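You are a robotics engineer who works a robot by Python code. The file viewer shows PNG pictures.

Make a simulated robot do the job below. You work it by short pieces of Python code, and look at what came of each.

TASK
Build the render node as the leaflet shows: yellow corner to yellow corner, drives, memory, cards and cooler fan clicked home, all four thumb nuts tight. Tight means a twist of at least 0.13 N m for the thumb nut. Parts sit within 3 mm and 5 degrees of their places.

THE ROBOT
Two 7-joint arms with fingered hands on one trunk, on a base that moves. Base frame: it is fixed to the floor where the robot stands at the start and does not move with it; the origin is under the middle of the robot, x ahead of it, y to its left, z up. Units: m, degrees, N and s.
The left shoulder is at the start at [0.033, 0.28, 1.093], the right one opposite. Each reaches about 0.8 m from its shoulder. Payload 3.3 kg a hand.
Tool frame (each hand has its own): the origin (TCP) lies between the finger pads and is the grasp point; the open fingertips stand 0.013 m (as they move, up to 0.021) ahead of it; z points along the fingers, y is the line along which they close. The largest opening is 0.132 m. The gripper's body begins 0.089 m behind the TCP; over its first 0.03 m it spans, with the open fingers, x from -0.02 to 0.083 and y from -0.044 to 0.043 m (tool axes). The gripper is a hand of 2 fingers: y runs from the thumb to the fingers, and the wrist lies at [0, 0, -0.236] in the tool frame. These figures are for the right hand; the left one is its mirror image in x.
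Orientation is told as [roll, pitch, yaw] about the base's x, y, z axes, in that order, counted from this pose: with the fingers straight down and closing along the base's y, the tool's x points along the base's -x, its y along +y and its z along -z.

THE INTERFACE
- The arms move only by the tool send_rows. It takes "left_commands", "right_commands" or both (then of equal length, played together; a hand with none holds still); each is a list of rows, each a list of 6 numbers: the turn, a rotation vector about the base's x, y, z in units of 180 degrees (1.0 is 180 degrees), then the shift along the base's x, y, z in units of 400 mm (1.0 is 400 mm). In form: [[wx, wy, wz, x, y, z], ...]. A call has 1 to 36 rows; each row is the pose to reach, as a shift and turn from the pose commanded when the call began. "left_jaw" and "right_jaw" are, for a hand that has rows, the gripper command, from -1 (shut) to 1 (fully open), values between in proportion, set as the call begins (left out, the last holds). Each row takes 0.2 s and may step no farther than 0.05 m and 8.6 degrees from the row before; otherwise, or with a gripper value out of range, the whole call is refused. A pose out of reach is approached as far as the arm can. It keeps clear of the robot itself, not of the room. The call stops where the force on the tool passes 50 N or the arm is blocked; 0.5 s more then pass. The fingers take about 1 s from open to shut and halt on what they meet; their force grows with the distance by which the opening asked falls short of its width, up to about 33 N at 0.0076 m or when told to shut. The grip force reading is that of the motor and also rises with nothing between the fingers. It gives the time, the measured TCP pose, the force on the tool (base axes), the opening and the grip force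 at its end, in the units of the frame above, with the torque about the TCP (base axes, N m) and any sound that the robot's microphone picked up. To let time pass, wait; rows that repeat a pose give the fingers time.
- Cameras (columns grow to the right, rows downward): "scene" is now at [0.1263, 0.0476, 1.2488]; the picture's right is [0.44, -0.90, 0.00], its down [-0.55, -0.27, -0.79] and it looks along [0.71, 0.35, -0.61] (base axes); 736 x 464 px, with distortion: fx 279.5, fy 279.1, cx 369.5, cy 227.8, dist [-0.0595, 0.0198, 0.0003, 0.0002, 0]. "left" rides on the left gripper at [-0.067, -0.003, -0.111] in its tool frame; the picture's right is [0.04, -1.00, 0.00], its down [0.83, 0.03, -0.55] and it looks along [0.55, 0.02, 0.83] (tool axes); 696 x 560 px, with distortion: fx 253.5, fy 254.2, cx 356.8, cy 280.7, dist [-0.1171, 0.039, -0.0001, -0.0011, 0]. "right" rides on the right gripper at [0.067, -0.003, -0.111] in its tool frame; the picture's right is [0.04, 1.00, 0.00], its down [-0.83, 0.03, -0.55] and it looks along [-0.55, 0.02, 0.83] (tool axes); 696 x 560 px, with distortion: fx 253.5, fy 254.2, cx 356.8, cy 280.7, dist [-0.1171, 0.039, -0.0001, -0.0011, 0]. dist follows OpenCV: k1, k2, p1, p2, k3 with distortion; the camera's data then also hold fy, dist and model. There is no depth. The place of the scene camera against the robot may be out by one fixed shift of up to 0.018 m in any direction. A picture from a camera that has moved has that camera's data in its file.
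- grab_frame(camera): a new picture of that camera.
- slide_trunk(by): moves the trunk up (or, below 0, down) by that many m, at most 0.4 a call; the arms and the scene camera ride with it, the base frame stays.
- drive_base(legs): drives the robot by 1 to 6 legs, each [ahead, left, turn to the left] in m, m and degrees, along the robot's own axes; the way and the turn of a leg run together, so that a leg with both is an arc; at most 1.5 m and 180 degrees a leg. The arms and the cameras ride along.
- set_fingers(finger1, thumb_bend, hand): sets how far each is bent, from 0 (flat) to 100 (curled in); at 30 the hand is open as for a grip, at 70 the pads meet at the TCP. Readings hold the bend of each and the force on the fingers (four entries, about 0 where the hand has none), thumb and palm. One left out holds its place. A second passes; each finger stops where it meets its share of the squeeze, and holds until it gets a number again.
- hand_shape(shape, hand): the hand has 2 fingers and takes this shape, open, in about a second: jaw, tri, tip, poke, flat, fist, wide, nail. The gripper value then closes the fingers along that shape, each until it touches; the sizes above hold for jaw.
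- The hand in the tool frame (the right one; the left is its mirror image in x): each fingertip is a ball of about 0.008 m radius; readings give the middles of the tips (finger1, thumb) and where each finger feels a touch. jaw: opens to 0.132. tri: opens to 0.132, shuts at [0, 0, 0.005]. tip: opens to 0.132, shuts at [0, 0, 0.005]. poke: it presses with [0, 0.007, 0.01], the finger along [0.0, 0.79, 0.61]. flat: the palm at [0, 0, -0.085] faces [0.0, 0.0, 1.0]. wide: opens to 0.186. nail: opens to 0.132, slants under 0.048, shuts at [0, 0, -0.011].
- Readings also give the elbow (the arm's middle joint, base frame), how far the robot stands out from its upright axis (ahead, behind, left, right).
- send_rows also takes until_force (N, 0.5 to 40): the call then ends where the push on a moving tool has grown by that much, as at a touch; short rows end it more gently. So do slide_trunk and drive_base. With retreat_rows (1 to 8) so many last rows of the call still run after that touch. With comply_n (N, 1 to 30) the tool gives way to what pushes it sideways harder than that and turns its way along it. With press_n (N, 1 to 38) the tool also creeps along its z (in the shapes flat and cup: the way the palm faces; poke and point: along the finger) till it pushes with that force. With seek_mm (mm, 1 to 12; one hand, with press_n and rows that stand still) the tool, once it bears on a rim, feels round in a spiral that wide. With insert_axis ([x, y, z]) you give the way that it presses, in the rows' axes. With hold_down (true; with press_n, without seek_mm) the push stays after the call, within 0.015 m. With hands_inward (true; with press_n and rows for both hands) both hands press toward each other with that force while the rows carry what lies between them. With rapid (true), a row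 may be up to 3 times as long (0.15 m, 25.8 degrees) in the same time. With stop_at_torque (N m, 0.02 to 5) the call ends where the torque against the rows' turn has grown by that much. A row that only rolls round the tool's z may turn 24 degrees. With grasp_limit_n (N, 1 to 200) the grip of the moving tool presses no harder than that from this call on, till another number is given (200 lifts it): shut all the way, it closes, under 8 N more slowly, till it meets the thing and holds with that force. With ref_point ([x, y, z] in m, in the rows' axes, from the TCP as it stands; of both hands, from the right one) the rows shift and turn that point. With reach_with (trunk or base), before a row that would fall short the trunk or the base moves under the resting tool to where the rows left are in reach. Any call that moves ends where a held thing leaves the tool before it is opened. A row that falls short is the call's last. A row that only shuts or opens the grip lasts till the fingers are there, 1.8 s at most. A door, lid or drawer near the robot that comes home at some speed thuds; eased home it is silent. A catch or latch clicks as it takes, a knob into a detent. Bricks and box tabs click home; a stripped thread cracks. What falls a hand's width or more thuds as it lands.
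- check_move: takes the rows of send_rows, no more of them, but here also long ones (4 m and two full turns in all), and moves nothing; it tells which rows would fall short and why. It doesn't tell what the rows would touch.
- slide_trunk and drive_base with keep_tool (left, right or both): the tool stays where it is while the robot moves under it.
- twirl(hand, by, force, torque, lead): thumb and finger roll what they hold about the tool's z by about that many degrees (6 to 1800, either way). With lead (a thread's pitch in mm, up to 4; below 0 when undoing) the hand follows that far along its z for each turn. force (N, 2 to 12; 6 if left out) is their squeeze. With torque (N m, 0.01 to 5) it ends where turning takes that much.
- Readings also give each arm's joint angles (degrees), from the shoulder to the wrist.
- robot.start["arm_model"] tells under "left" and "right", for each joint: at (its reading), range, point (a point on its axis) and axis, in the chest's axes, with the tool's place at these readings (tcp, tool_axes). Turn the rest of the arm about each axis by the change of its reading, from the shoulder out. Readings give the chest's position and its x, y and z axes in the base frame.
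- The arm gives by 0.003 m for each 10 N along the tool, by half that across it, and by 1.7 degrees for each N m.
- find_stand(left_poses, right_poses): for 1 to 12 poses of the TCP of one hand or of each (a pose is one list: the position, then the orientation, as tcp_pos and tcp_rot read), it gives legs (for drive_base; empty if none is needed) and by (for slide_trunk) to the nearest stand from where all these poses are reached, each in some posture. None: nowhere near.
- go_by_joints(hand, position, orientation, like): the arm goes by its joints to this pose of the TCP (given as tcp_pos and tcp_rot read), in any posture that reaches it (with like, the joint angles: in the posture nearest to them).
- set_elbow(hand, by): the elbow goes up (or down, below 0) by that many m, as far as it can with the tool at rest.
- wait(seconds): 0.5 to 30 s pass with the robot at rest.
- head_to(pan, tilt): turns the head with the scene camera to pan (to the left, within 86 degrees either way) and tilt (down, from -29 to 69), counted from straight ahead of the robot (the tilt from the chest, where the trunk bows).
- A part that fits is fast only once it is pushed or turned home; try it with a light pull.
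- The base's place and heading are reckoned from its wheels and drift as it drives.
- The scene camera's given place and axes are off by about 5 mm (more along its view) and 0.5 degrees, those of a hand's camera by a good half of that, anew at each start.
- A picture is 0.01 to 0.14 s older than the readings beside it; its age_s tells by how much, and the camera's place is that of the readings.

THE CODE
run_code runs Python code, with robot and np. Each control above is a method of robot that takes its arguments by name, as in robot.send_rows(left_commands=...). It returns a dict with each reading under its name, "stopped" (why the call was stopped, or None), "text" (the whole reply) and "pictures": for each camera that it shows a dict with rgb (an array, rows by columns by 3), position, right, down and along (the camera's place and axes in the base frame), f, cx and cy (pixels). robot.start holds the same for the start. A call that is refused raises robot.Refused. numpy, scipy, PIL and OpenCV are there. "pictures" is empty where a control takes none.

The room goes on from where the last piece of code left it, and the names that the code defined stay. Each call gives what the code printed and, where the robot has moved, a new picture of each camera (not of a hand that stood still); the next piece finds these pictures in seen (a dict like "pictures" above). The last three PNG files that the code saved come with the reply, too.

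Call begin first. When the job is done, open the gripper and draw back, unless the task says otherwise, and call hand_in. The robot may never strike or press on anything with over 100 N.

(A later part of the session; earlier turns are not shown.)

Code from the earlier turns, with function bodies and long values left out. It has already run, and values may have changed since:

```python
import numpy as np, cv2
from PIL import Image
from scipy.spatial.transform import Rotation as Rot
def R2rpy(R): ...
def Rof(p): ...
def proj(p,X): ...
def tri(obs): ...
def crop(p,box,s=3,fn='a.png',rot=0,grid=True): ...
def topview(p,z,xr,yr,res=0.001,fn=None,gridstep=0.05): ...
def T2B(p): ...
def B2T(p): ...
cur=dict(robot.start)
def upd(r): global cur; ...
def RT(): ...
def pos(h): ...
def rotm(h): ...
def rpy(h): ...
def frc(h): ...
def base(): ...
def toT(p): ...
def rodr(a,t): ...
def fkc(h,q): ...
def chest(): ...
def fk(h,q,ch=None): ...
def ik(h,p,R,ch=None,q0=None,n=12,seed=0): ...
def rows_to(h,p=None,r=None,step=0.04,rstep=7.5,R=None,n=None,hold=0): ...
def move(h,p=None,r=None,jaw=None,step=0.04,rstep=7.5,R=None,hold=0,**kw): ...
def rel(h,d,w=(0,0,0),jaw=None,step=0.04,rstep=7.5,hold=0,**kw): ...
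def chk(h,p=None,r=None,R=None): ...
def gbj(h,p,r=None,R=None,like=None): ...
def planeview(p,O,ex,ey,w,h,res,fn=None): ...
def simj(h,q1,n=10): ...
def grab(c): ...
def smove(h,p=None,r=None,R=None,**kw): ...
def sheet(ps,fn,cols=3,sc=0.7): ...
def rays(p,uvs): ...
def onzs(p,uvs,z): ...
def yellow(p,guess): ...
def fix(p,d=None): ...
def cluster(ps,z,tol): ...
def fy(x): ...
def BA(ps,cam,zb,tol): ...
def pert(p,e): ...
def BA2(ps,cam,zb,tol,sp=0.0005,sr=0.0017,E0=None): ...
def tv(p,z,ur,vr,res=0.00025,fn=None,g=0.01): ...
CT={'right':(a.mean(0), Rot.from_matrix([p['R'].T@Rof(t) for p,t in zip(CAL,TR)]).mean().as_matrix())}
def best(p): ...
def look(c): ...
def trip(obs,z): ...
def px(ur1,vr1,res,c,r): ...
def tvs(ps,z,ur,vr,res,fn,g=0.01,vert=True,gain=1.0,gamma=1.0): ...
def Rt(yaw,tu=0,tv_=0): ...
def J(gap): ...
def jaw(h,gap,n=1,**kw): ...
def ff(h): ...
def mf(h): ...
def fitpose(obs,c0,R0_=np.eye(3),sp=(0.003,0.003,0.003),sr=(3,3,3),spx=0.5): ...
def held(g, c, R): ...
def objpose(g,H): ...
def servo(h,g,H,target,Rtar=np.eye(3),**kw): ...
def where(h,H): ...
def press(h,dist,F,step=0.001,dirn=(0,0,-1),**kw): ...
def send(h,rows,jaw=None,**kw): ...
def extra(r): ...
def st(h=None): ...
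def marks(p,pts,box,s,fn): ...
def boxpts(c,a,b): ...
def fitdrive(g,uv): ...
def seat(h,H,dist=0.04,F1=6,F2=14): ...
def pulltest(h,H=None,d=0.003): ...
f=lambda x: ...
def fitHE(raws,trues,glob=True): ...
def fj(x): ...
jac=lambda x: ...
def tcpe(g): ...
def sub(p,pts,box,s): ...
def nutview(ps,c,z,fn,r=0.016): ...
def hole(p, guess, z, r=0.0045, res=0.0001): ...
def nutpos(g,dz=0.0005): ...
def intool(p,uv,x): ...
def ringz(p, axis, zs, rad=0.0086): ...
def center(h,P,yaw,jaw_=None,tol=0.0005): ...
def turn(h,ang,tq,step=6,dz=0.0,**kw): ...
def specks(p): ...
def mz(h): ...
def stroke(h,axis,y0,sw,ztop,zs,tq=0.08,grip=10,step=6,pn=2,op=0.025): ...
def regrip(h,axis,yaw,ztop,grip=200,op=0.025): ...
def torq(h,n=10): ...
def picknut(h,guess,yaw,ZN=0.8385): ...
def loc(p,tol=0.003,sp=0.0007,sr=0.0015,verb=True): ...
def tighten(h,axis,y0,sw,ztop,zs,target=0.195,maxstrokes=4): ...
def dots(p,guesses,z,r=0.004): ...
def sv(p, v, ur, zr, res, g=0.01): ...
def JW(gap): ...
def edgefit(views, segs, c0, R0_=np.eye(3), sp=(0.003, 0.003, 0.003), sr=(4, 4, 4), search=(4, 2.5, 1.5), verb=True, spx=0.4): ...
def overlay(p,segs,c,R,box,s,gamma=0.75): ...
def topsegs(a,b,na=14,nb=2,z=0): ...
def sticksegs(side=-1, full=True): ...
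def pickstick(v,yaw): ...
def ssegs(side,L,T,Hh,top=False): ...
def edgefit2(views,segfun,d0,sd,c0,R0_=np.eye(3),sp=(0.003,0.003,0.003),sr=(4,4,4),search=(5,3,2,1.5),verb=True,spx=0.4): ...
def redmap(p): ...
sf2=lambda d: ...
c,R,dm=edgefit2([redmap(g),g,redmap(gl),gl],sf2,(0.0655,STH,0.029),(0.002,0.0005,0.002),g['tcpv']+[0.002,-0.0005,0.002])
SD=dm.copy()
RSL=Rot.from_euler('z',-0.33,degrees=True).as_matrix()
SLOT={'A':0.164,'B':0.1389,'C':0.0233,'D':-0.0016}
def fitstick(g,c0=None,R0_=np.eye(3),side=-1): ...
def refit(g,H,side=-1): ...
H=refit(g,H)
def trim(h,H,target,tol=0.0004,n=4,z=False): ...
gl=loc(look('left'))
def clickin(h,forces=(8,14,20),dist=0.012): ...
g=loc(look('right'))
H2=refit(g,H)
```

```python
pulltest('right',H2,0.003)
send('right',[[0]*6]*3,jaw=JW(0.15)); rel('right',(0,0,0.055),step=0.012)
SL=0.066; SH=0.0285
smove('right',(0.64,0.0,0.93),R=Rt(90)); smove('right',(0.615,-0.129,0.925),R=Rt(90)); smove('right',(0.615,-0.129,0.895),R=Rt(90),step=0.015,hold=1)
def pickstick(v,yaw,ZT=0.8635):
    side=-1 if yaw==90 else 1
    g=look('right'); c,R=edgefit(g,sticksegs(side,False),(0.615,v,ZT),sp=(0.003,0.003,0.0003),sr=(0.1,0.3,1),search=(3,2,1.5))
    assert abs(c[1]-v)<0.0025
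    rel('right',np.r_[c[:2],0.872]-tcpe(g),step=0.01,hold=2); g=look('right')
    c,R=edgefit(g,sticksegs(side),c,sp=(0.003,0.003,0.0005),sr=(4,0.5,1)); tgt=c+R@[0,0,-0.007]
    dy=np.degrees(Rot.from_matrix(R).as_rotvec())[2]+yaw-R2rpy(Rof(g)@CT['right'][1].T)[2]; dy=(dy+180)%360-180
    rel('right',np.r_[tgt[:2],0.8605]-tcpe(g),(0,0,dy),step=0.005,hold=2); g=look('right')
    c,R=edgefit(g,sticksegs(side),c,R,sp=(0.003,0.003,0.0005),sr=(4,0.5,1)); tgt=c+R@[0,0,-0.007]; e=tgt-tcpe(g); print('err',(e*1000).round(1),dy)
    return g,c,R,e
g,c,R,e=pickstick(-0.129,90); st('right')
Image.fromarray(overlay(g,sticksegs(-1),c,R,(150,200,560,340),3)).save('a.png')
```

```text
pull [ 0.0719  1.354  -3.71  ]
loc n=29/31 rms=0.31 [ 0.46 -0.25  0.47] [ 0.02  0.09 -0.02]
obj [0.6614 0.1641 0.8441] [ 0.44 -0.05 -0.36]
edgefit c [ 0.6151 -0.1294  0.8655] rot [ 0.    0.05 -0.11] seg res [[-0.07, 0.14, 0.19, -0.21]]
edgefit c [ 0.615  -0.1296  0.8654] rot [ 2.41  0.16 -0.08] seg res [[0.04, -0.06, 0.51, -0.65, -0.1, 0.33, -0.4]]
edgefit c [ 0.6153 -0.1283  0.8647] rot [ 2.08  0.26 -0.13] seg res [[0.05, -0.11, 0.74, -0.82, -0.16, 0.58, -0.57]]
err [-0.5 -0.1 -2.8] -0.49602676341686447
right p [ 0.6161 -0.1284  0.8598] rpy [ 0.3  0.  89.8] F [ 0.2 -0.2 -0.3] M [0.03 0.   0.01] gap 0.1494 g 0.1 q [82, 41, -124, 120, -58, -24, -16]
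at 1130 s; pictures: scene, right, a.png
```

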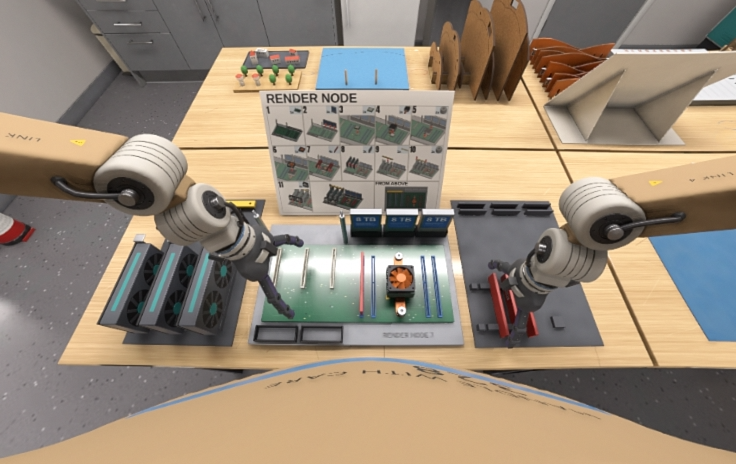

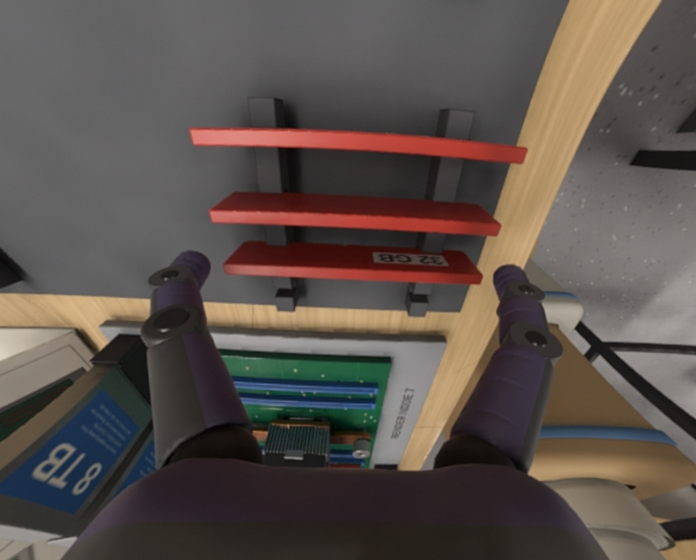

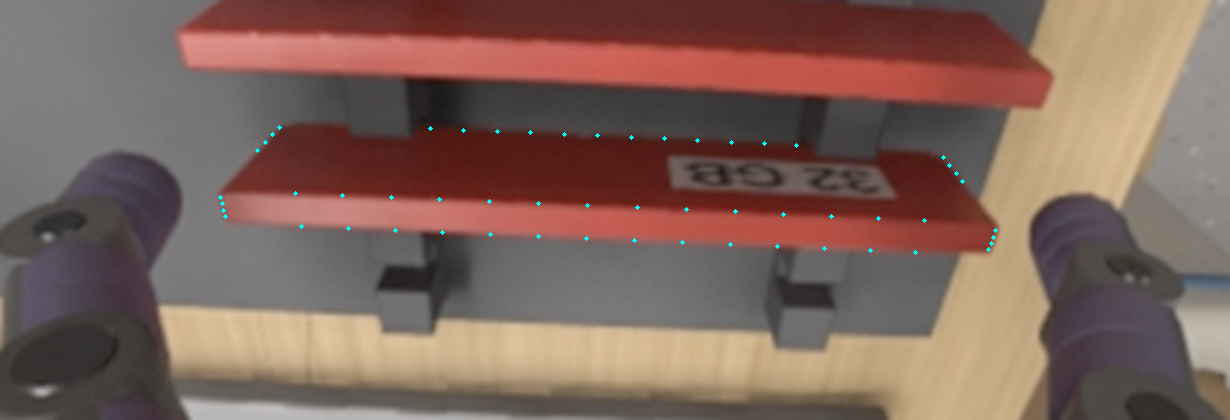

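```python
import inspect
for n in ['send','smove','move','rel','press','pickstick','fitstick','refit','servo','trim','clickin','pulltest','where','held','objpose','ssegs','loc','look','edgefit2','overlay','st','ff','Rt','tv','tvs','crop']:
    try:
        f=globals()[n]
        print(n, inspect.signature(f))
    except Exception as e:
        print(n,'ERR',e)
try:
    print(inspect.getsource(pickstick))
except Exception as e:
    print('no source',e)
print(SD, RSL)
st('right'); st('left')
```

```text
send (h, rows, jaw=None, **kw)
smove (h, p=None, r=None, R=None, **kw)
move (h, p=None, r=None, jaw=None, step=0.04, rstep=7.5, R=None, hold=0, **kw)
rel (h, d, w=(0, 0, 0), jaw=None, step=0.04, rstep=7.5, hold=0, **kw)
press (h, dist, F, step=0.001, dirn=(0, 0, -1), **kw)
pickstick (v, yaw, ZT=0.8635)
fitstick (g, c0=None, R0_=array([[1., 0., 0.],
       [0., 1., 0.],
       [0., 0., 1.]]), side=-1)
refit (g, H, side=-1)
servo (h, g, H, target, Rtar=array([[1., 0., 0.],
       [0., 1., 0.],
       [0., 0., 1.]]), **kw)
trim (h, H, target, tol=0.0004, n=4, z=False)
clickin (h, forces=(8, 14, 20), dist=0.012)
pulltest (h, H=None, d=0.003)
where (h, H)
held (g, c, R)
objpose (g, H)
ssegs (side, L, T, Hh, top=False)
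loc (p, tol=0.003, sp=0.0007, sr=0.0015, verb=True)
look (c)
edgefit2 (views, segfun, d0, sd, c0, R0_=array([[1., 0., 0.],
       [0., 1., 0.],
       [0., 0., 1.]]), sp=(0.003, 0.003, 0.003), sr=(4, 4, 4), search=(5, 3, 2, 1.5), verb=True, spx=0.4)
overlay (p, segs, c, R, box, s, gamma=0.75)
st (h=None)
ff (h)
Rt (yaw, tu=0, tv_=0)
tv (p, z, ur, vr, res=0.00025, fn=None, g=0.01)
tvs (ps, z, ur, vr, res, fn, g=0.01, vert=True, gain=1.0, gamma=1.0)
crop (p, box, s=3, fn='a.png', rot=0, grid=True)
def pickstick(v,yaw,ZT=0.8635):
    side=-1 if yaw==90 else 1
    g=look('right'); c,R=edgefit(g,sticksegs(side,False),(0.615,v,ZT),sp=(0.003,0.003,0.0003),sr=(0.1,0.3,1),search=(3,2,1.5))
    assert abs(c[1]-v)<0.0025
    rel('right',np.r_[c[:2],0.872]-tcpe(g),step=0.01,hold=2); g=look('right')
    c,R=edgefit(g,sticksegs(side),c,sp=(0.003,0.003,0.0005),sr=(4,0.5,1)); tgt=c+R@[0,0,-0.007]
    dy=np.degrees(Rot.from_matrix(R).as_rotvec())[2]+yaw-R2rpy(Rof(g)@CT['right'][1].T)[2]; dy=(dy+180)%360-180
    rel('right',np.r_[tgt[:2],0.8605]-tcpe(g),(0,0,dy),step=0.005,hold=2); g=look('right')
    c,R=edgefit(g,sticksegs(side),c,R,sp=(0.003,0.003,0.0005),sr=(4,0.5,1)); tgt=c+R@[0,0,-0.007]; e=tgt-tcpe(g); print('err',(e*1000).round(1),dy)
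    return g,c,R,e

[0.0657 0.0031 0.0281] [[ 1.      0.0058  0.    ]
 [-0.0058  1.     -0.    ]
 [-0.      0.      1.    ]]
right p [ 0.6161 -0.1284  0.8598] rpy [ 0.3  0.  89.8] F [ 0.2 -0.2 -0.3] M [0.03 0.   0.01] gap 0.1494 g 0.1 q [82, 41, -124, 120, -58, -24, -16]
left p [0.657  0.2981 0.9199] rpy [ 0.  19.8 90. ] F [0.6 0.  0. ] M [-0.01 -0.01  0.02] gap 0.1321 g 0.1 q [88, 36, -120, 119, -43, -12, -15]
at 1130 s; pictures: none, as the robot has not moved
```

```python
r=send('right',[[0]*6]*4,jaw=JW(0.12),grasp_limit_n=25); st('right')
rel('right',(0,0,0.018),step=0.003); st('right')
rel('right',(0,0,0.06),step=0.015); st('right')
smove('right',(0.658,SLOT['B'],0.938),R=Rt(89.7),step=0.025)
smove('right',(0.658,SLOT['B'],0.897),R=Rt(89.7),step=0.012,hold=2); st('right')
g=loc(look('right')); H=fitstick(g); c,R=objpose(g,H); print(c)
im=overlay(g,ssegs(-1,*SD)+ssegs(-1,*SD,True),c+R@[0,0,0.0345],R,(150,150,560,450),3)
from PIL import Image
Image.fromarray(im).save('a.png')
```

```text
right p [ 0.6157 -0.1289  0.8636] rpy [-0.  -0.1 89.9] F [-0.6 -0.5  2.4] M [ 0.01 -0.11  0.01] gap 0.1229 g 16.8 q [82, 41, -124, 120, -58, -25, -15]
right p [ 0.6155 -0.1296  0.8783] rpy [ 0.2  0.  89.9] F [ 0.3 -0.2 -0.8] M [ 0.05 -0.03 -0.01] gap 0.1234 g 15.9 q [84, 42, -123, 124, -60, -23, -13]
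right p [ 0.6161 -0.1303  0.9398] rpy [ 0.2  0.  89.9] F [-0.1  0.6 -1.1] M [-0.    0.02  0.  ] gap 0.1236 g 16.1 q [96, 43, -121, 133, -67, -15, -4]
right p [0.6604 0.1375 0.8975] rpy [-0.4  0.  89.4] F [-0.2 -0.8 -0.4] M [ 0.03 -0.03  0.  ] gap 0.1231 g 12.5 q [84, -12, -115, 84, -66, -5, 7]
loc n=29/32 rms=0.13 [-0.59 -0.28 -0.37] [-0.    0.2   0.02]
fit c [0.6625 0.1368 0.9004] rot [ 2.79  0.55 -0.77] dims [0.0657 0.0031 0.0281] res [{0: 0.0, 1: -0.0, 2: -0.0, 3: -0.0}, {0: -0.0}]
[0.6622 0.1385 0.866 ]
at 1140 s; pictures: scene, right, a.png
```

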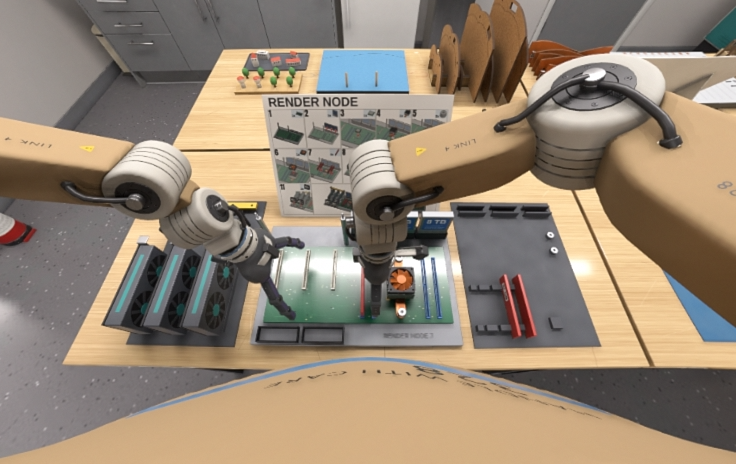

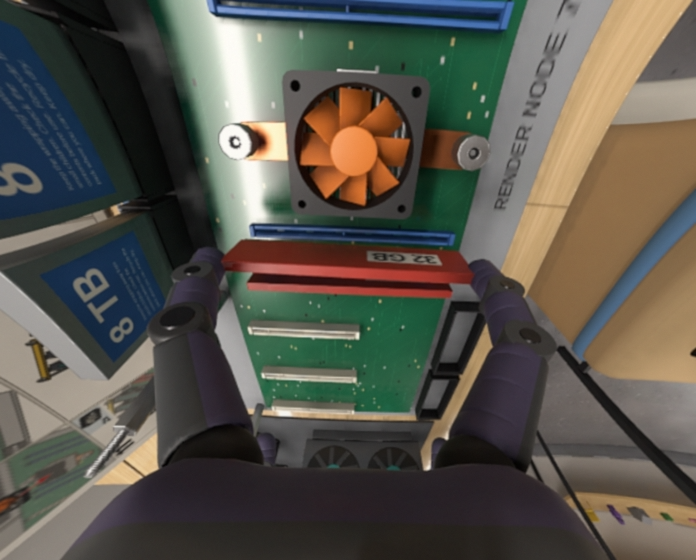

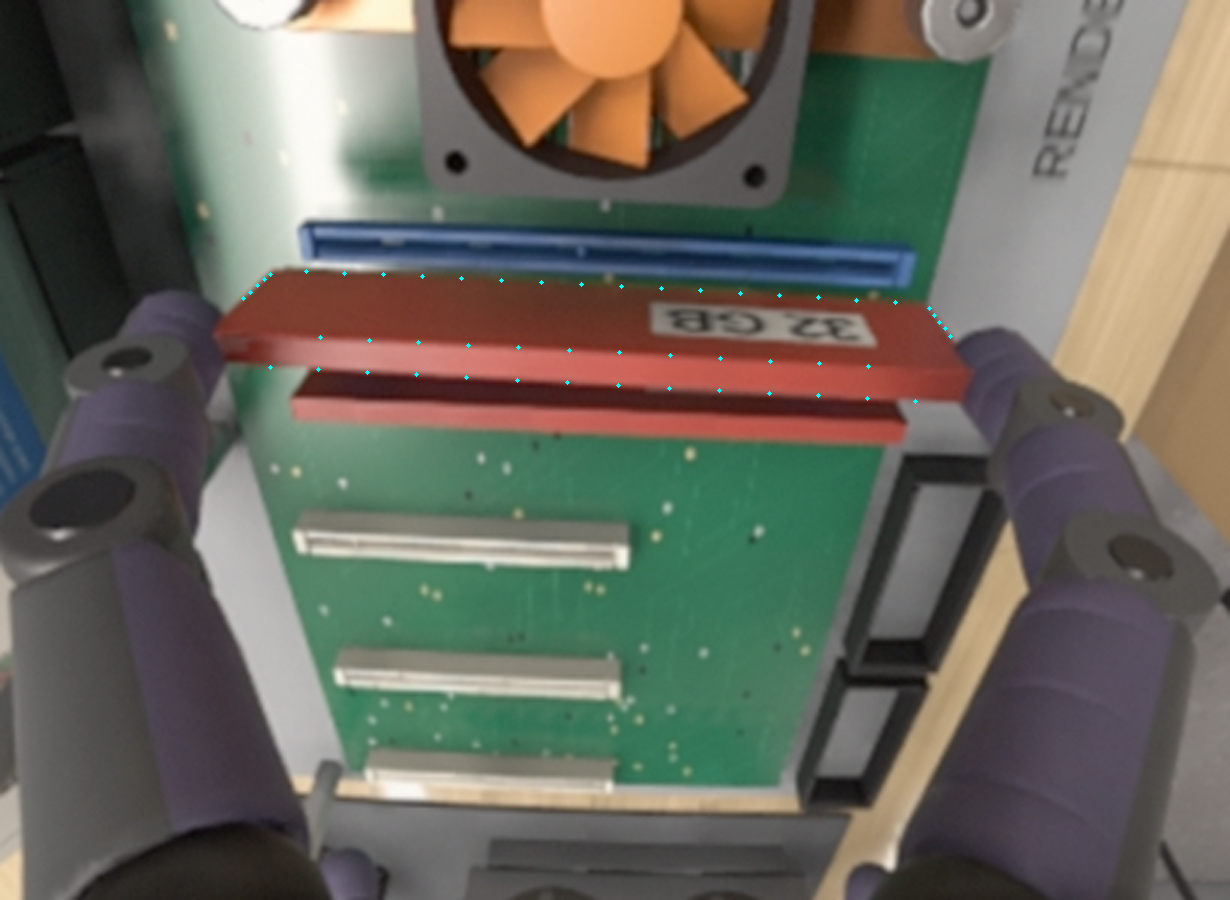

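```python
v=SLOT['B']
servo('right',g,H,(0.6613,v,0.852),RSL,step=0.004)
g=loc(look('right')); H=refit(g,H); c,R=objpose(g,H); print(c)
servo('right',g,H,(0.6613,v,0.8505),RSL,step=0.004)
g=trim('right',H,(0.6613,v,0.85)); st('right')
c,R=objpose(g,H)
im=overlay(g,ssegs(-1,*SD)+ssegs(-1,*SD,True),c+R@[0,0,0.0345],R,(150,150,560,450),3)
Image.fromarray(im).save('a.png')
```

```text
obj at [0.6622 0.1385 0.866 ] rot err [-2.79 -0.54  0.44] move [ -1.2   1.9 -14. ]
loc n=32/35 rms=0.13 [-0.68 -0.06 -0.68] [-0.02  0.1  -0.  ]
fit c [0.6607 0.1387 0.8868] rot [-0.52  0.61 -0.25] dims [0.0657 0.0031 0.0281] res [{0: 0.2, 1: -0.0, 2: 0.0, 3: -0.0}, {0: -0.1}]
[0.6603 0.1384 0.8524]
obj at [0.6603 0.1384 0.8524] rot err [ 0.52 -0.61 -0.08] move [ 0.7  0.2 -1.9]
trimmed to [0.6611 0.1391 0.85  ] [ 0.17 -0.17 -0.21]
right p [0.6584 0.1397 0.8814] rpy [-1.2  2.4 89.8] F [-0.1  0.6 -0.9] M [ 0.02 -0.04 -0.03] gap 0.1231 g 12.2 q [82, -15, -117, 80, -66, -5, 7]
at 1142 s; pictures: scene, right, a.png
```

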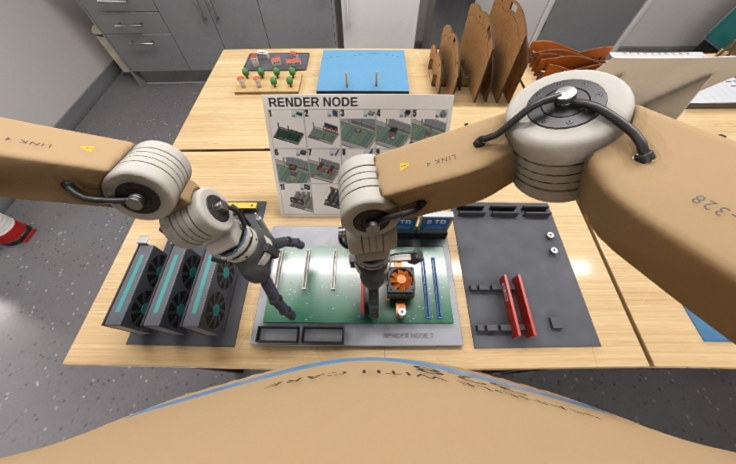

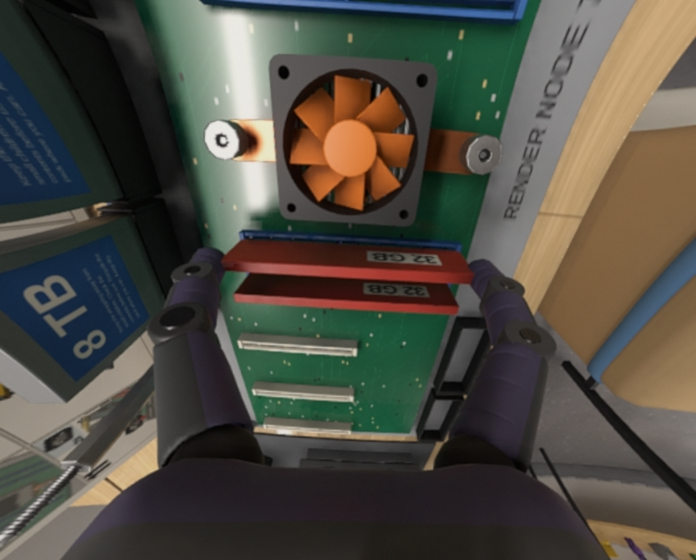

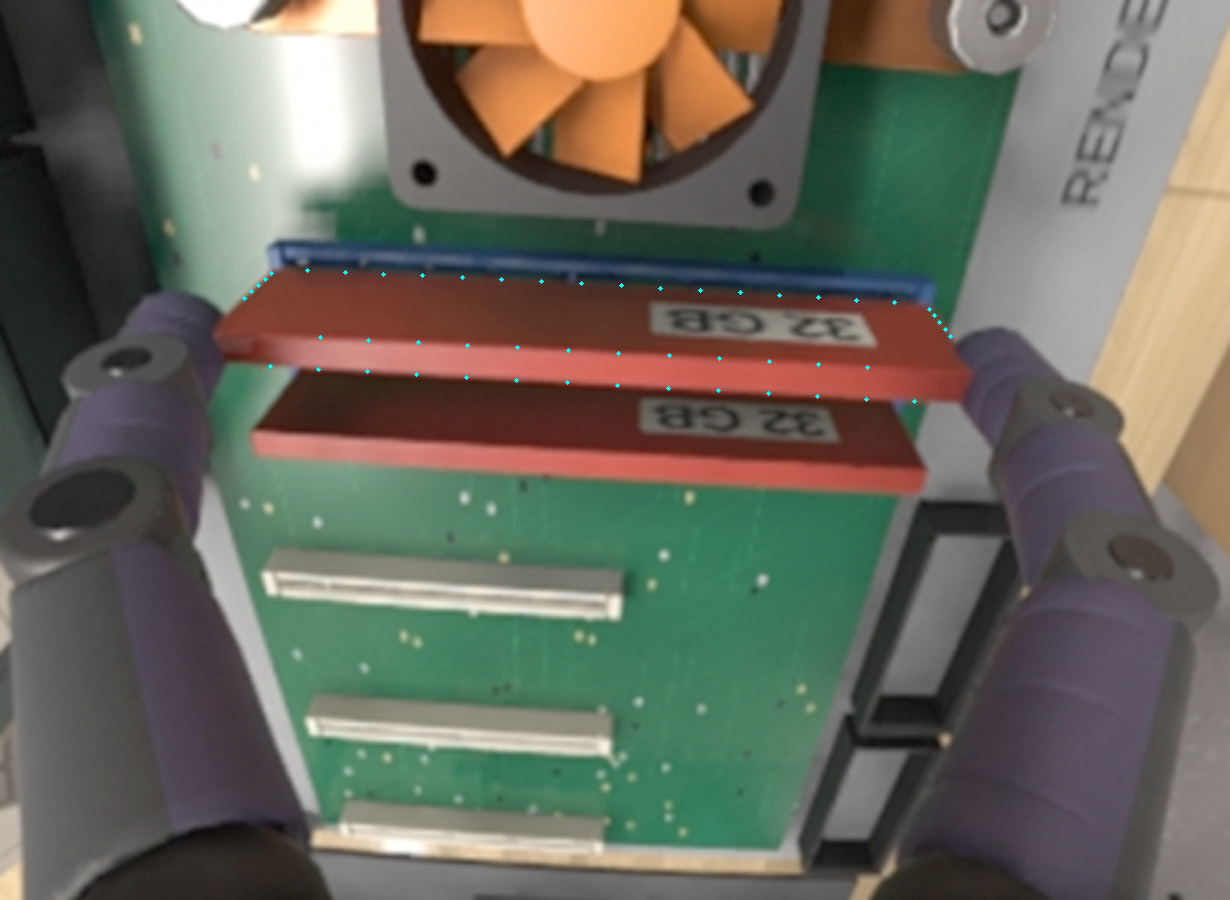

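```python
press('right',0.012,3,step=0.0006); st('right')
g=loc(look('right')); H=refit(g,H); c,R=objpose(g,H); print(c)
```

```text
STOPPED stopped in row 15 (right hand): the force on the tool changed by as much as was asked; the commanded pose now 
right p [0.658  0.14   0.8733] rpy [-1.3  2.3 89.8] F [-0.5 -0.3  2.4] M [-0.01  0.08  0.  ] gap 0.1231 g 12.1 q [81, -16, -118, 78, -66, -5, 6]
loc n=32/35 rms=0.14 [ 0.25 -0.75  0.85] [-0.01  0.03  0.03]
fit c [0.6609 0.1391 0.8776] rot [ 0.05 -0.44 -0.43] dims [0.0657 0.0031 0.0281] res [{0: 0.1, 1: -0.0, 2: -0.0, 3: -0.1}, {0: -0.2}]
[0.6611 0.1391 0.8431]
at 1145 s; pictures: scene, right
```

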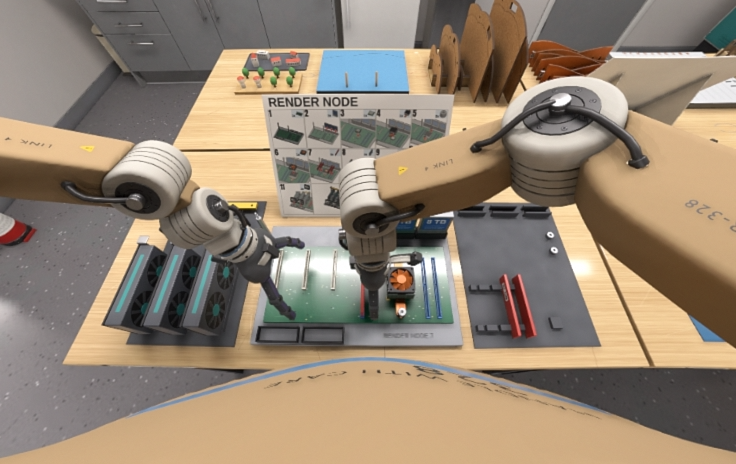

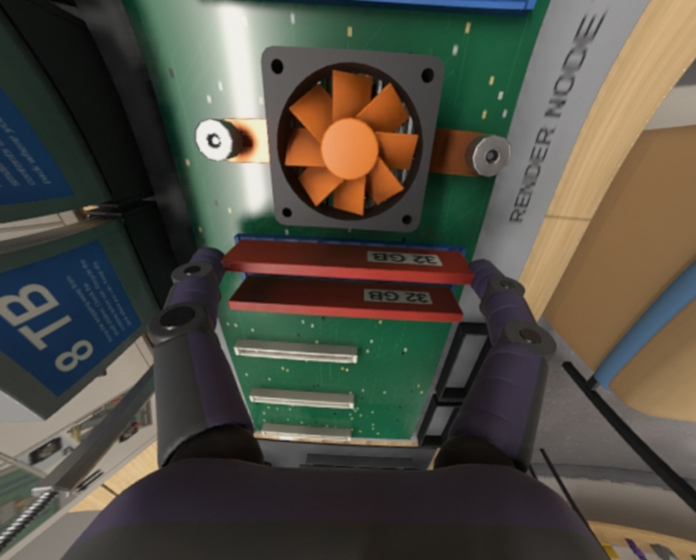

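```python
ok=clickin('right'); print('click',ok); st('right'); where('right',H)
if ok:
    rel('right',(0,0,0.002),step=0.001,hold=1); print(mf('right'))
    pulltest('right',H)
```

```text
STOPPED stopped in row 7 (right hand): the force on the tool changed by as much as was asked; the commanded pose now l
  > heard: snap
click True
right p [0.6583 0.1401 0.8732] rpy [-1.3  2.3 89.8] F [-0.7 -1.3  4. ] M [ 0.01  0.05 -0.02] gap 0.1231 g 12.1 q [81, -16, -118, 78, -66, -5, 6]
loc n=32/34 rms=0.14 [ 0.27 -0.67  0.86] [-0.02  0.04  0.01]
obj [0.6615 0.1393 0.843 ] [ 0.03 -0.44 -0.47]
[-0.0913 -0.0545 -0.47  ]
pull [-0.1039 -0.0609 -7.27  ]
loc n=32/35 rms=0.16 [-0.46 -0.22  0.18] [ 0.05  0.04 -0.06]
obj [0.6616 0.1391 0.8449] [ 0.06 -0.48 -0.45]
at 1149 s; pictures: scene
```

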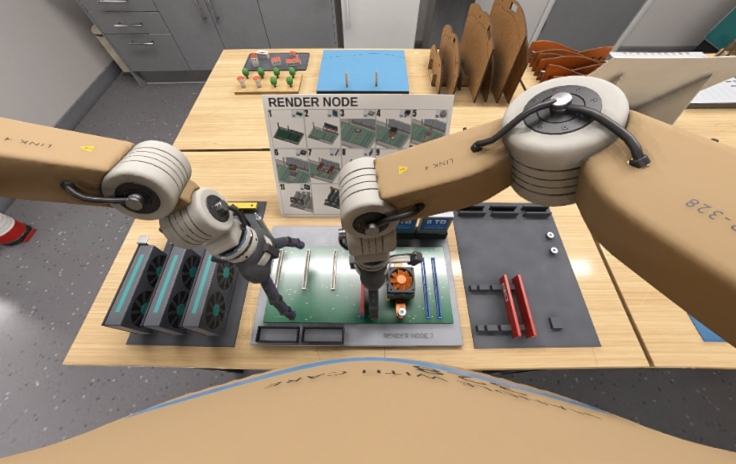

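```python
send('right',[[0]*6]*4,jaw=JW(0.15)); rel('right',(0,0,0.065),step=0.012); 
g=loc(look('right')); c,R,_=edgefit2([g],lambda d:[ssegs(-1,*d)+ssegs(-1,*d,True)],SD,(1e-6,)*3,(0.6613,SLOT['B'],0.8772))
smove('right',(0.615,-0.157,0.95),R=Rt(90),step=0.035); st('right')
for yaw in (0,-45,-80,-90):
    try: print(yaw, ik('right',np.array((0.615,-0.157,0.86)),Rt(yaw)))
    except Exception as e: print(yaw,e)
print(chk('right',(0.615,-0.157,0.95),None,Rt(-1)))
print([ (j['range']) for j in robot.start['arm_model']['right']['joints']] if 'joints' in robot.start['arm_model']['right'] else robot.start['arm_model']['right'])
```

```text
loc n=30/34 rms=0.12 [-0.84 -0.01 -0.36] [-0.06  0.1  -0.05]
fit c [0.6625 0.1392 0.8784] rot [0.57 1.27 0.2 ] dims [0.0657 0.0031 0.0281] res [{0: 0.3, 1: -0.0, 2: 0.1, 3: -0.0, 4: -0.2}]
right p [ 0.6147 -0.1591  0.9491] rpy [-0.2  0.1 90. ] F [0.2 0.2 0.5] M [-0.01  0.03 -0.01] gap 0.1515 g 0.0 q [92, 52, -116, 133, -71, -16, -11]
0 [(np.float64(0.0), np.float64(20.7), array([  70.,   49., -110.,  117.,  -63.,  -27.,   63.])), (np.float64(0.0), np.float64(20.7), array([  70.,   49., -110.,  117.,  -63.,  -27.,   63.])), (np.float64(0.0), np.float64(20.7), array([  70.,   49., -110.,  117.,  -63.,  -27.,   63.])), (np.float64(0.0), np.float64(20.7), array([  70.,   49., -110.,  117.,  -63.,  -27.,   63.])), (np.float64(0.0), np.float64(20.7), array([  70.,   49., -110.,  117.,  -63.,  -27.,   63.])), (np.float64(0.0), np.float64(7.2), array([ -12.,    2.,    3.,  119.,    6., -108.,  -98.])), (np.float64(0.0), np.float64(6.8), array([ -11.,    8.,   -6.,  119.,   22., -108., -104.])), (np.float64(0.0), np.float64(6.6), array([ -11.,   10.,   -8.,  119.,   25., -108., -104.])), (np.float64(0.002), np.float64(0.0), array([ 93., -23., 147.,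 119.,  37., -21.,  96.])), (np.float64(0.611), np.float64(0.0), array([ -8., -23.,  10., 116.,  84., -70., 167.])), (np.float64(0.707), np.float64(0.0), array([170., 121., 147., 126., -45., -53.,  13.])), (np.float64(1.192), np.float64(0.0), array([ 60.,   8., 121.,   2.,  84.,  27., 167.]))]
-45 [(np.float64(0.0), np.float64(20.3), array([  70.,   49., -109.,  117.,  -64.,  -27.,  108.])), (np.float64(0.0), np.float64(17.1), array([  66.,   50., -104.,  116.,  -67.,  -28.,  107.])), (np.float64(0.001), np.float64(7.2), array([ -12.,    1.,    3.,  119.,    6., -108.,  -53.])), (np.float64(0.0), np.float64(6.4), array([ -10.,   11.,  -10.,  119.,   29., -109.,  -61.])), (np.float64(0.0), np.float64(6.4), array([ -10.,   11.,  -10.,  119.,   29., -109.,  -61.])), (np.float64(0.0), np.float64(6.4), array([ -10.,   11.,  -10.,  119.,   29., -109.,  -61.])), (np.float64(0.001), np.float64(0.0), array([ 93., -23., 147., 119.,  37., -21., 141.])), (np.float64(0.001), np.float64(0.0), array([ 93., -23., 147., 119.,  37., -21., 141.])), (np.float64(0.001), np.float64(0.0), array([ 93., -23., 147., 119.,  37., -21., 141.])), (np.float64(0.635), np.float64(0.0), array([-66., 147.,   7., 127., -13., -13., 110.])), (np.float64(0.707), np.float64(0.0), array([170., 121., 147., 126., -45., -53.,  58.])), (np.float64(0.844), np.float64(0.0), array([  79.,    7., -147.,  135.,  -78.,  -55., -172.]))]
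-80 [(np.float64(0.001), np.float64(7.2), array([ -12.,    3.,    1.,  119.,   10., -108.,  -19.])), (np.float64(0.0), np.float64(6.8), array([ -11.,    8.,   -6.,  119.,   21., -108.,  -23.])), (np.float64(0.0), np.float64(6.4), array([ -10.,   11.,  -10.,  119.,   30., -109.,  -26.])), (np.float64(0.071), np.float64(0.0), array([ 93., -20., 147., 119.,  38., -22., 172.])), (np.float64(0.071), np.float64(0.0), array([ 93., -20., 147., 119.,  38., -22., 172.])), (np.float64(0.071), np.float64(0.0), array([ 93., -20., 147., 119.,  38., -22., 172.])), (np.float64(0.368), np.float64(0.0), array([ 170.,  147.,  143.,  128.,   62., -103.,  -25.])), (np.float64(0.524), np.float64(0.0), array([  91.,   15., -147.,  126.,  -52.,  -33., -172.])), (np.float64(0.524), np.float64(0.0), array([  91.,   15., -147.,  126.,  -52.,  -33., -172.])), (np.float64(0.524), np.float64(0.0), array([  91.,   15., -147.,  126.,  -52.,  -33., -172.])), (np.float64(4.876), np.float64(0.0), array([ 82.,   6.,   1., 144.,   0., 115., -16.])), (np.float64(5.023), np.float64(0.0), array([170.,  97., -95., 144.,  38., 115., -70.]))]
-90 [(np.float64(0.001), np.float64(7.3), array([ -11.,   -3.,    8.,  119.,   -3., -108.,   -5.])), (np.float64(0.0), np.float64(6.4), array([ -10.,   11.,  -10.,  119.,   30., -109.,  -16.])), (np.float64(0.0), np.float64(6.4), array([ -10.,   11.,  -10.,  119.,   30., -109.,  -16.])), (np.float64(0.223), np.float64(0.0), array([ 93., -14., 147., 121.,  42., -24., 172.])), (np.float64(0.223), np.float64(0.0), array([ 93., -14., 147., 121.,  42., -24., 172.])), (np.float64(0.368), np.float64(0.0), array([ 170.,  147.,  143.,  128.,   62., -103.,  -15.])), (np.float64(0.394), np.float64(0.0), array([  92.,   20., -147.,  123.,  -47.,  -29., -172.])), (np.float64(0.394), np.float64(0.0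), array([  92.,   20., -147.,  123.,  -47.,  -29., -172.])), (np.float64(1.033), np.float64(0.0), array([ -66.,  147.,   24.,  136.,  -38.,  -20., -172.])), (np.float64(1.48), np.float64(0.0), array([ 54., -10., 147.,   2., -84., 114., 107.])), (np.float64(4.876), np.float64(0.0), array([ 82.,   6.,   1., 144.,   0., 115.,  -6.])), (np.float64(4.876), np.float64(0.0), array([ 82.,   6.,   1., 144.,   0., 115.,  -6.]))]
every row is in reach
right fingertips at the last pose, as now bent (base frame): [[0.609, 0.122, 0.952], [0.657, -0.037, 0.952]]
{'at': [158.84, -17.28, -130.75, 54.35, 50.96, 100.54, -168.54], 'range': [[-66.0, 170.0], [-23.0, 147.0], [-147.0, 147.0], [2.0, 144.0], [-84.0, 84.0], [-115.0, 115.0], [-172.0, 172.0]], 'point': [[0.0171, -0.2158, 0.0005], [0.0171, -0.2819, 0.0004], [0.047, -0.256, 0.0783], [0.1318, -0.1752, 0.2475], [0.2555, -0.0297, 0.307], [0.2409, 0.0384, 0.3191], [0.2446, 0.0386, 0.2643]], 'axis': [[0.0001, -1.0, -0.0015], [0.9335, 0.0006, -0.3586], [0.3424, 0.2958, 0.8918], [-0.7768, 0.6231, 0.0915], [-0.0299, -0.1817, 0.9829], [-0.9779, -0.1984, -0.0665], [0.0673, 0.0024, -0.9977]], 'slides': [False, False, False, False, False, False, False], 'tcp': [0.2568, 0.039, 0.0833], 'tool_axes': [[-0.9977, 0.0004, -0.0673], [0.0002, 1.0, 0.0024], [0.0673, 0.0024, -0.9977]]}
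at 1155 s; pictures: scene, right
```

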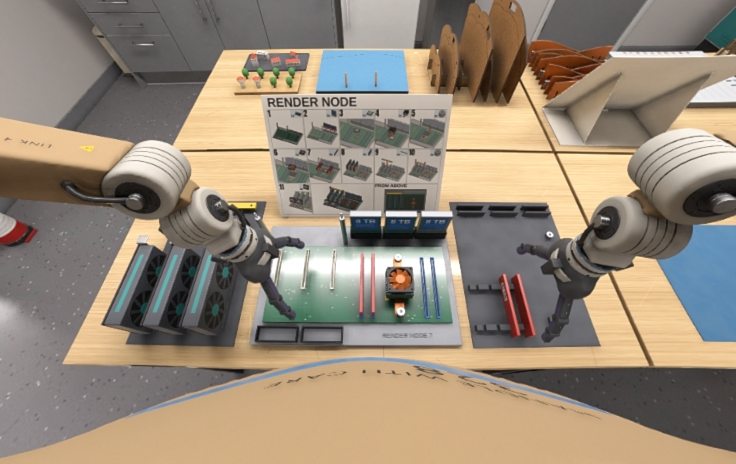

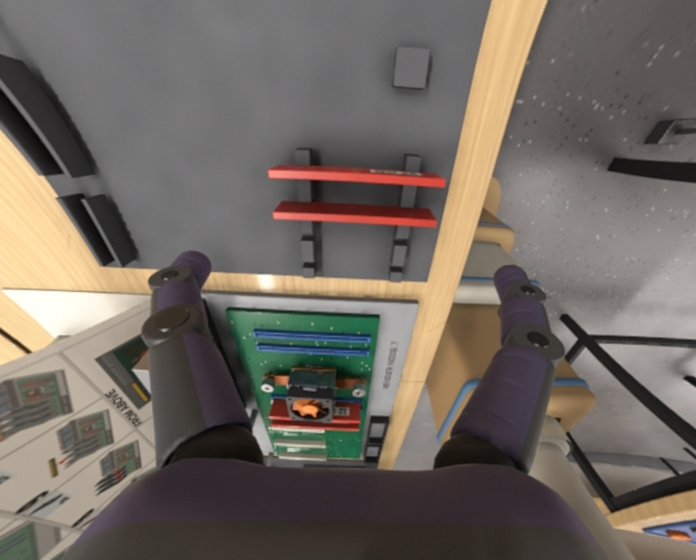

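```python
smove('right',(0.615,-0.157,0.93),R=Rt(0),rstep=8); st('right')
smove('right',(0.615,-0.157,0.92),R=Rt(-90),rstep=8); st('right')
print(chk('right',(0.615,-0.157,0.86),None,Rt(-90)))
g=look('right'); crop(g,(200,100,520,330),3,'a.png')
```

```text
right p [ 0.6156 -0.1552  0.9318] rpy [ 0.1  0.1 -0. ] F [0.5 0.3 0.2] M [-0.01 -0.02  0.02] gap 0.1515 g 0.2 q [85, 52, -112, 130, -72, -19, 76]
right p [ 0.615  -0.1571  0.9203] rpy [  0.   -0.2 -90. ] F [ 1.2  0.2 -0.7] M [ 0.02 -0.02  0.01] gap 0.1515 g 0.0 q [81, 52, -108, 129, -73, -21, 165]
every row is in reach
right fingertips at the last pose, as now bent (base frame): [[0.712, 0.066, 0.859], [0.554, 0.015, 0.86]]
at 1162 s; pictures: scene, right, a.png
```

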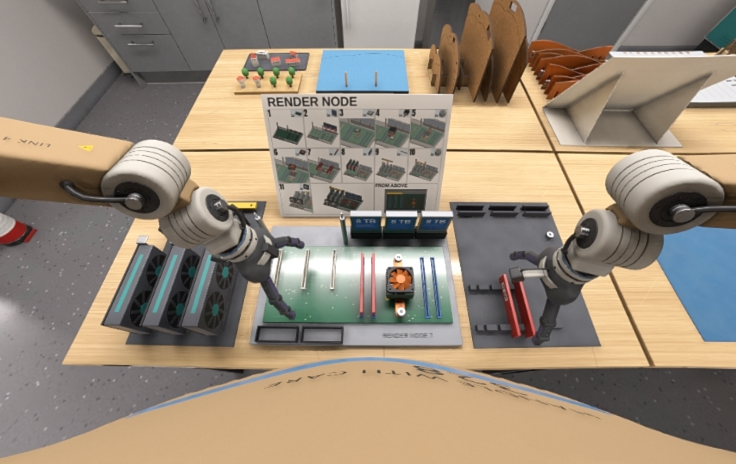

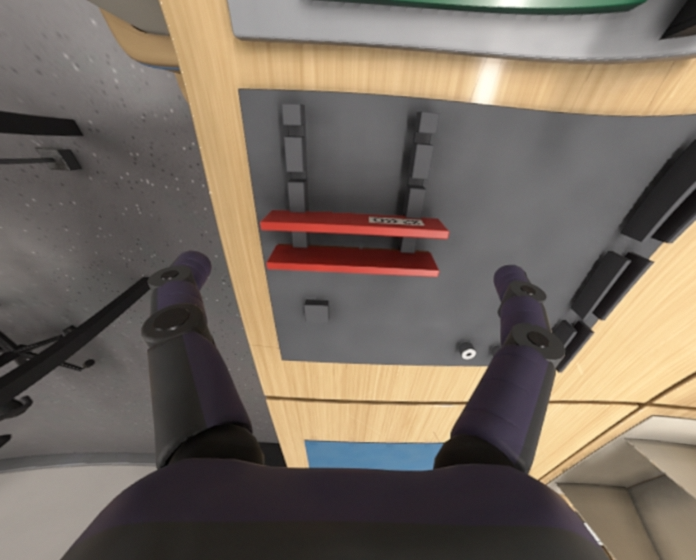

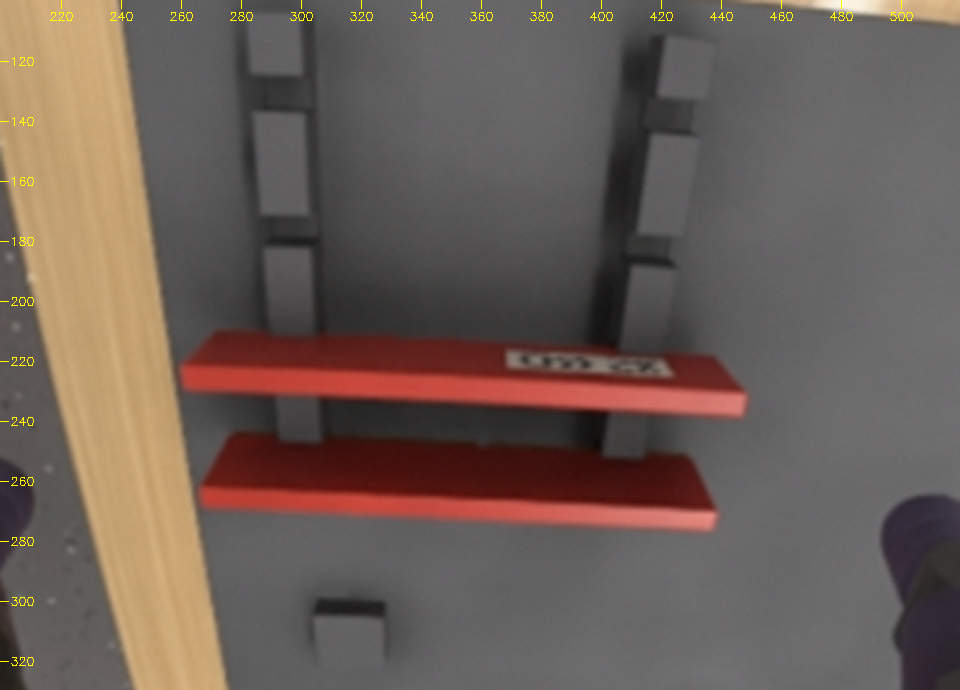

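```python
smove('right',(0.615,-0.157,0.895),R=Rt(-90),step=0.012,hold=2)
g,c,R,e=pickstick(-0.157,-90); st('right')
Image.fromarray(overlay(g,sticksegs(1),c,R,(150,150,560,450),3)).save('a.png')
```

```text
edgefit c [ 0.6142 -0.157   0.8657] rot [ 0.    0.01 -0.13] seg res [[0.01, 0.03, 0.23, -0.22]]
edgefit c [ 0.6142 -0.1572  0.8651] rot [-1.94  0.15 -0.31] seg res [[-0.08, 0.15, 0.5, -0.93, 0.22, -0.39, 0.62]]
edgefit c [ 0.6147 -0.1572  0.8646] rot [-1.49  0.38 -0.43] seg res [[0.01, -0.01, 0.71, -1.0, 0.29, -0.67, 0.74]]
err [-0.5 -0.8 -2.6] -0.3422041103311244
right p [ 0.6154 -0.1563  0.8605] rpy [ -0.2  -0.1 -90.5] F [ 0.1  0.4 -0.1] M [0.01 0.01 0.01] gap 0.1515 g 0.1 q [72, 49, -111, 117, -63, -27, 154]
at 1165 s; pictures: scene, right, a.png
```

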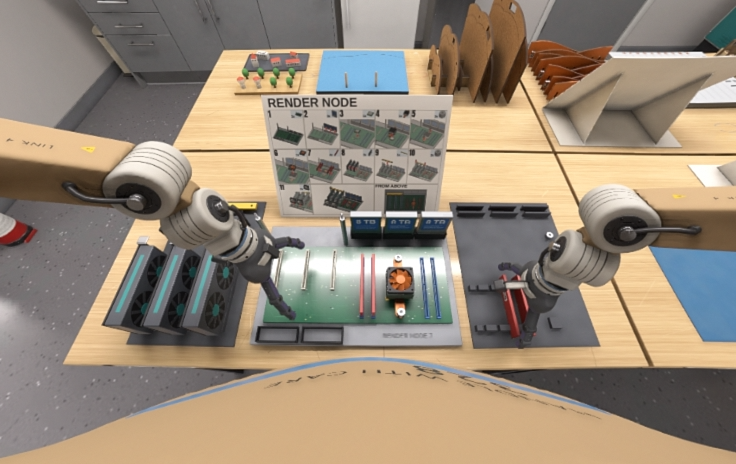

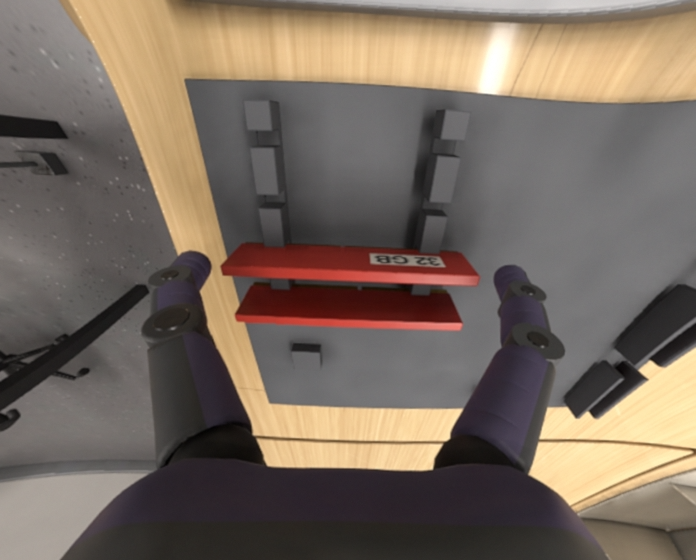

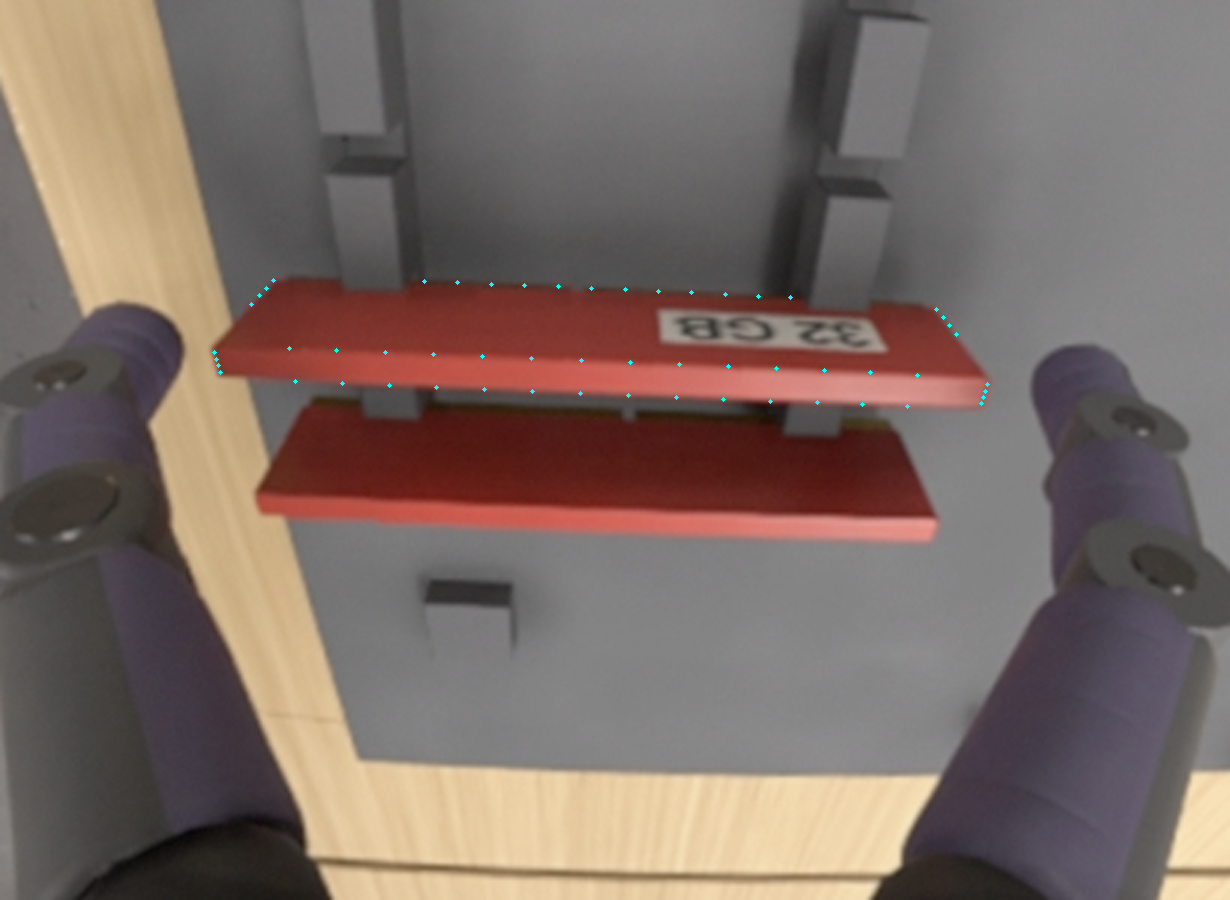

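```python
rel('right',(e[0]*0.7,e[1]*0.7,0),hold=2); g=look('right')
c,R=edgefit(g,sticksegs(1),c,R,sp=(0.003,0.003,0.0005),sr=(4,0.5,1)); print('err',((c+R@[0,0,-0.007]-tcpe(g))*1000).round(1))
r=send('right',[[0]*6]*4,jaw=JW(0.12),grasp_limit_n=25); st('right')
rel('right',(0,0,0.018),step=0.003); st('right')
rel('right',(0,0,0.055),step=0.015); st('right')
assert 0.118<cur['right']['gap']<0.128 if isinstance(cur,dict) and 'right' in cur and 'gap' in cur['right'] else True
smove('right',(0.625,-0.14,0.935),R=Rt(0),rstep=6)
smove('right',(0.64,-0.10,0.935),R=Rt(89.7),rstep=6); st('right')
```

```text
edgefit c [ 0.6149 -0.1572  0.8645] rot [-1.48  0.56 -0.56] seg res [[0.01, 0.04, 0.87, -1.06, 0.19, -0.51, 0.61]]
err [-0.5 -0.8 -2.9]
right p [ 0.6151 -0.1563  0.8618] rpy [ -0.4  -0.1 -90.6] F [-0.  -0.4  2.6] M [-0.01  0.12 -0.02] gap 0.124 g 18.8 q [72, 50, -111, 118, -63, -26, 154]
right p [ 0.6161 -0.1577  0.8784] rpy [ -0.1  -0.1 -90.5] F [-0.  -0.4  0. ] M [-0.02  0.01  0.  ] gap 0.1236 g 15.7 q [74, 50, -110, 121, -66, -26, 157]
right p [ 0.6148 -0.1565  0.9336] rpy [  0.1   0.  -90.6] F [-1.   0.3 -0.4] M [-0.02 -0.02  0.02] gap 0.1237 g 15.6 q [84, 52, -110, 130, -73, -19, 166]
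right p [ 0.6425 -0.099   0.9351] rpy [ 0.4 -0.3 89.6] F [ 0.7  0.5 -0.1] M [-0.01 -0.03  0.01] gap 0.1237 g 15.5 q [87, 37, -114, 123, -69, -16, -7]
at 1178 s; pictures: scene, right
```

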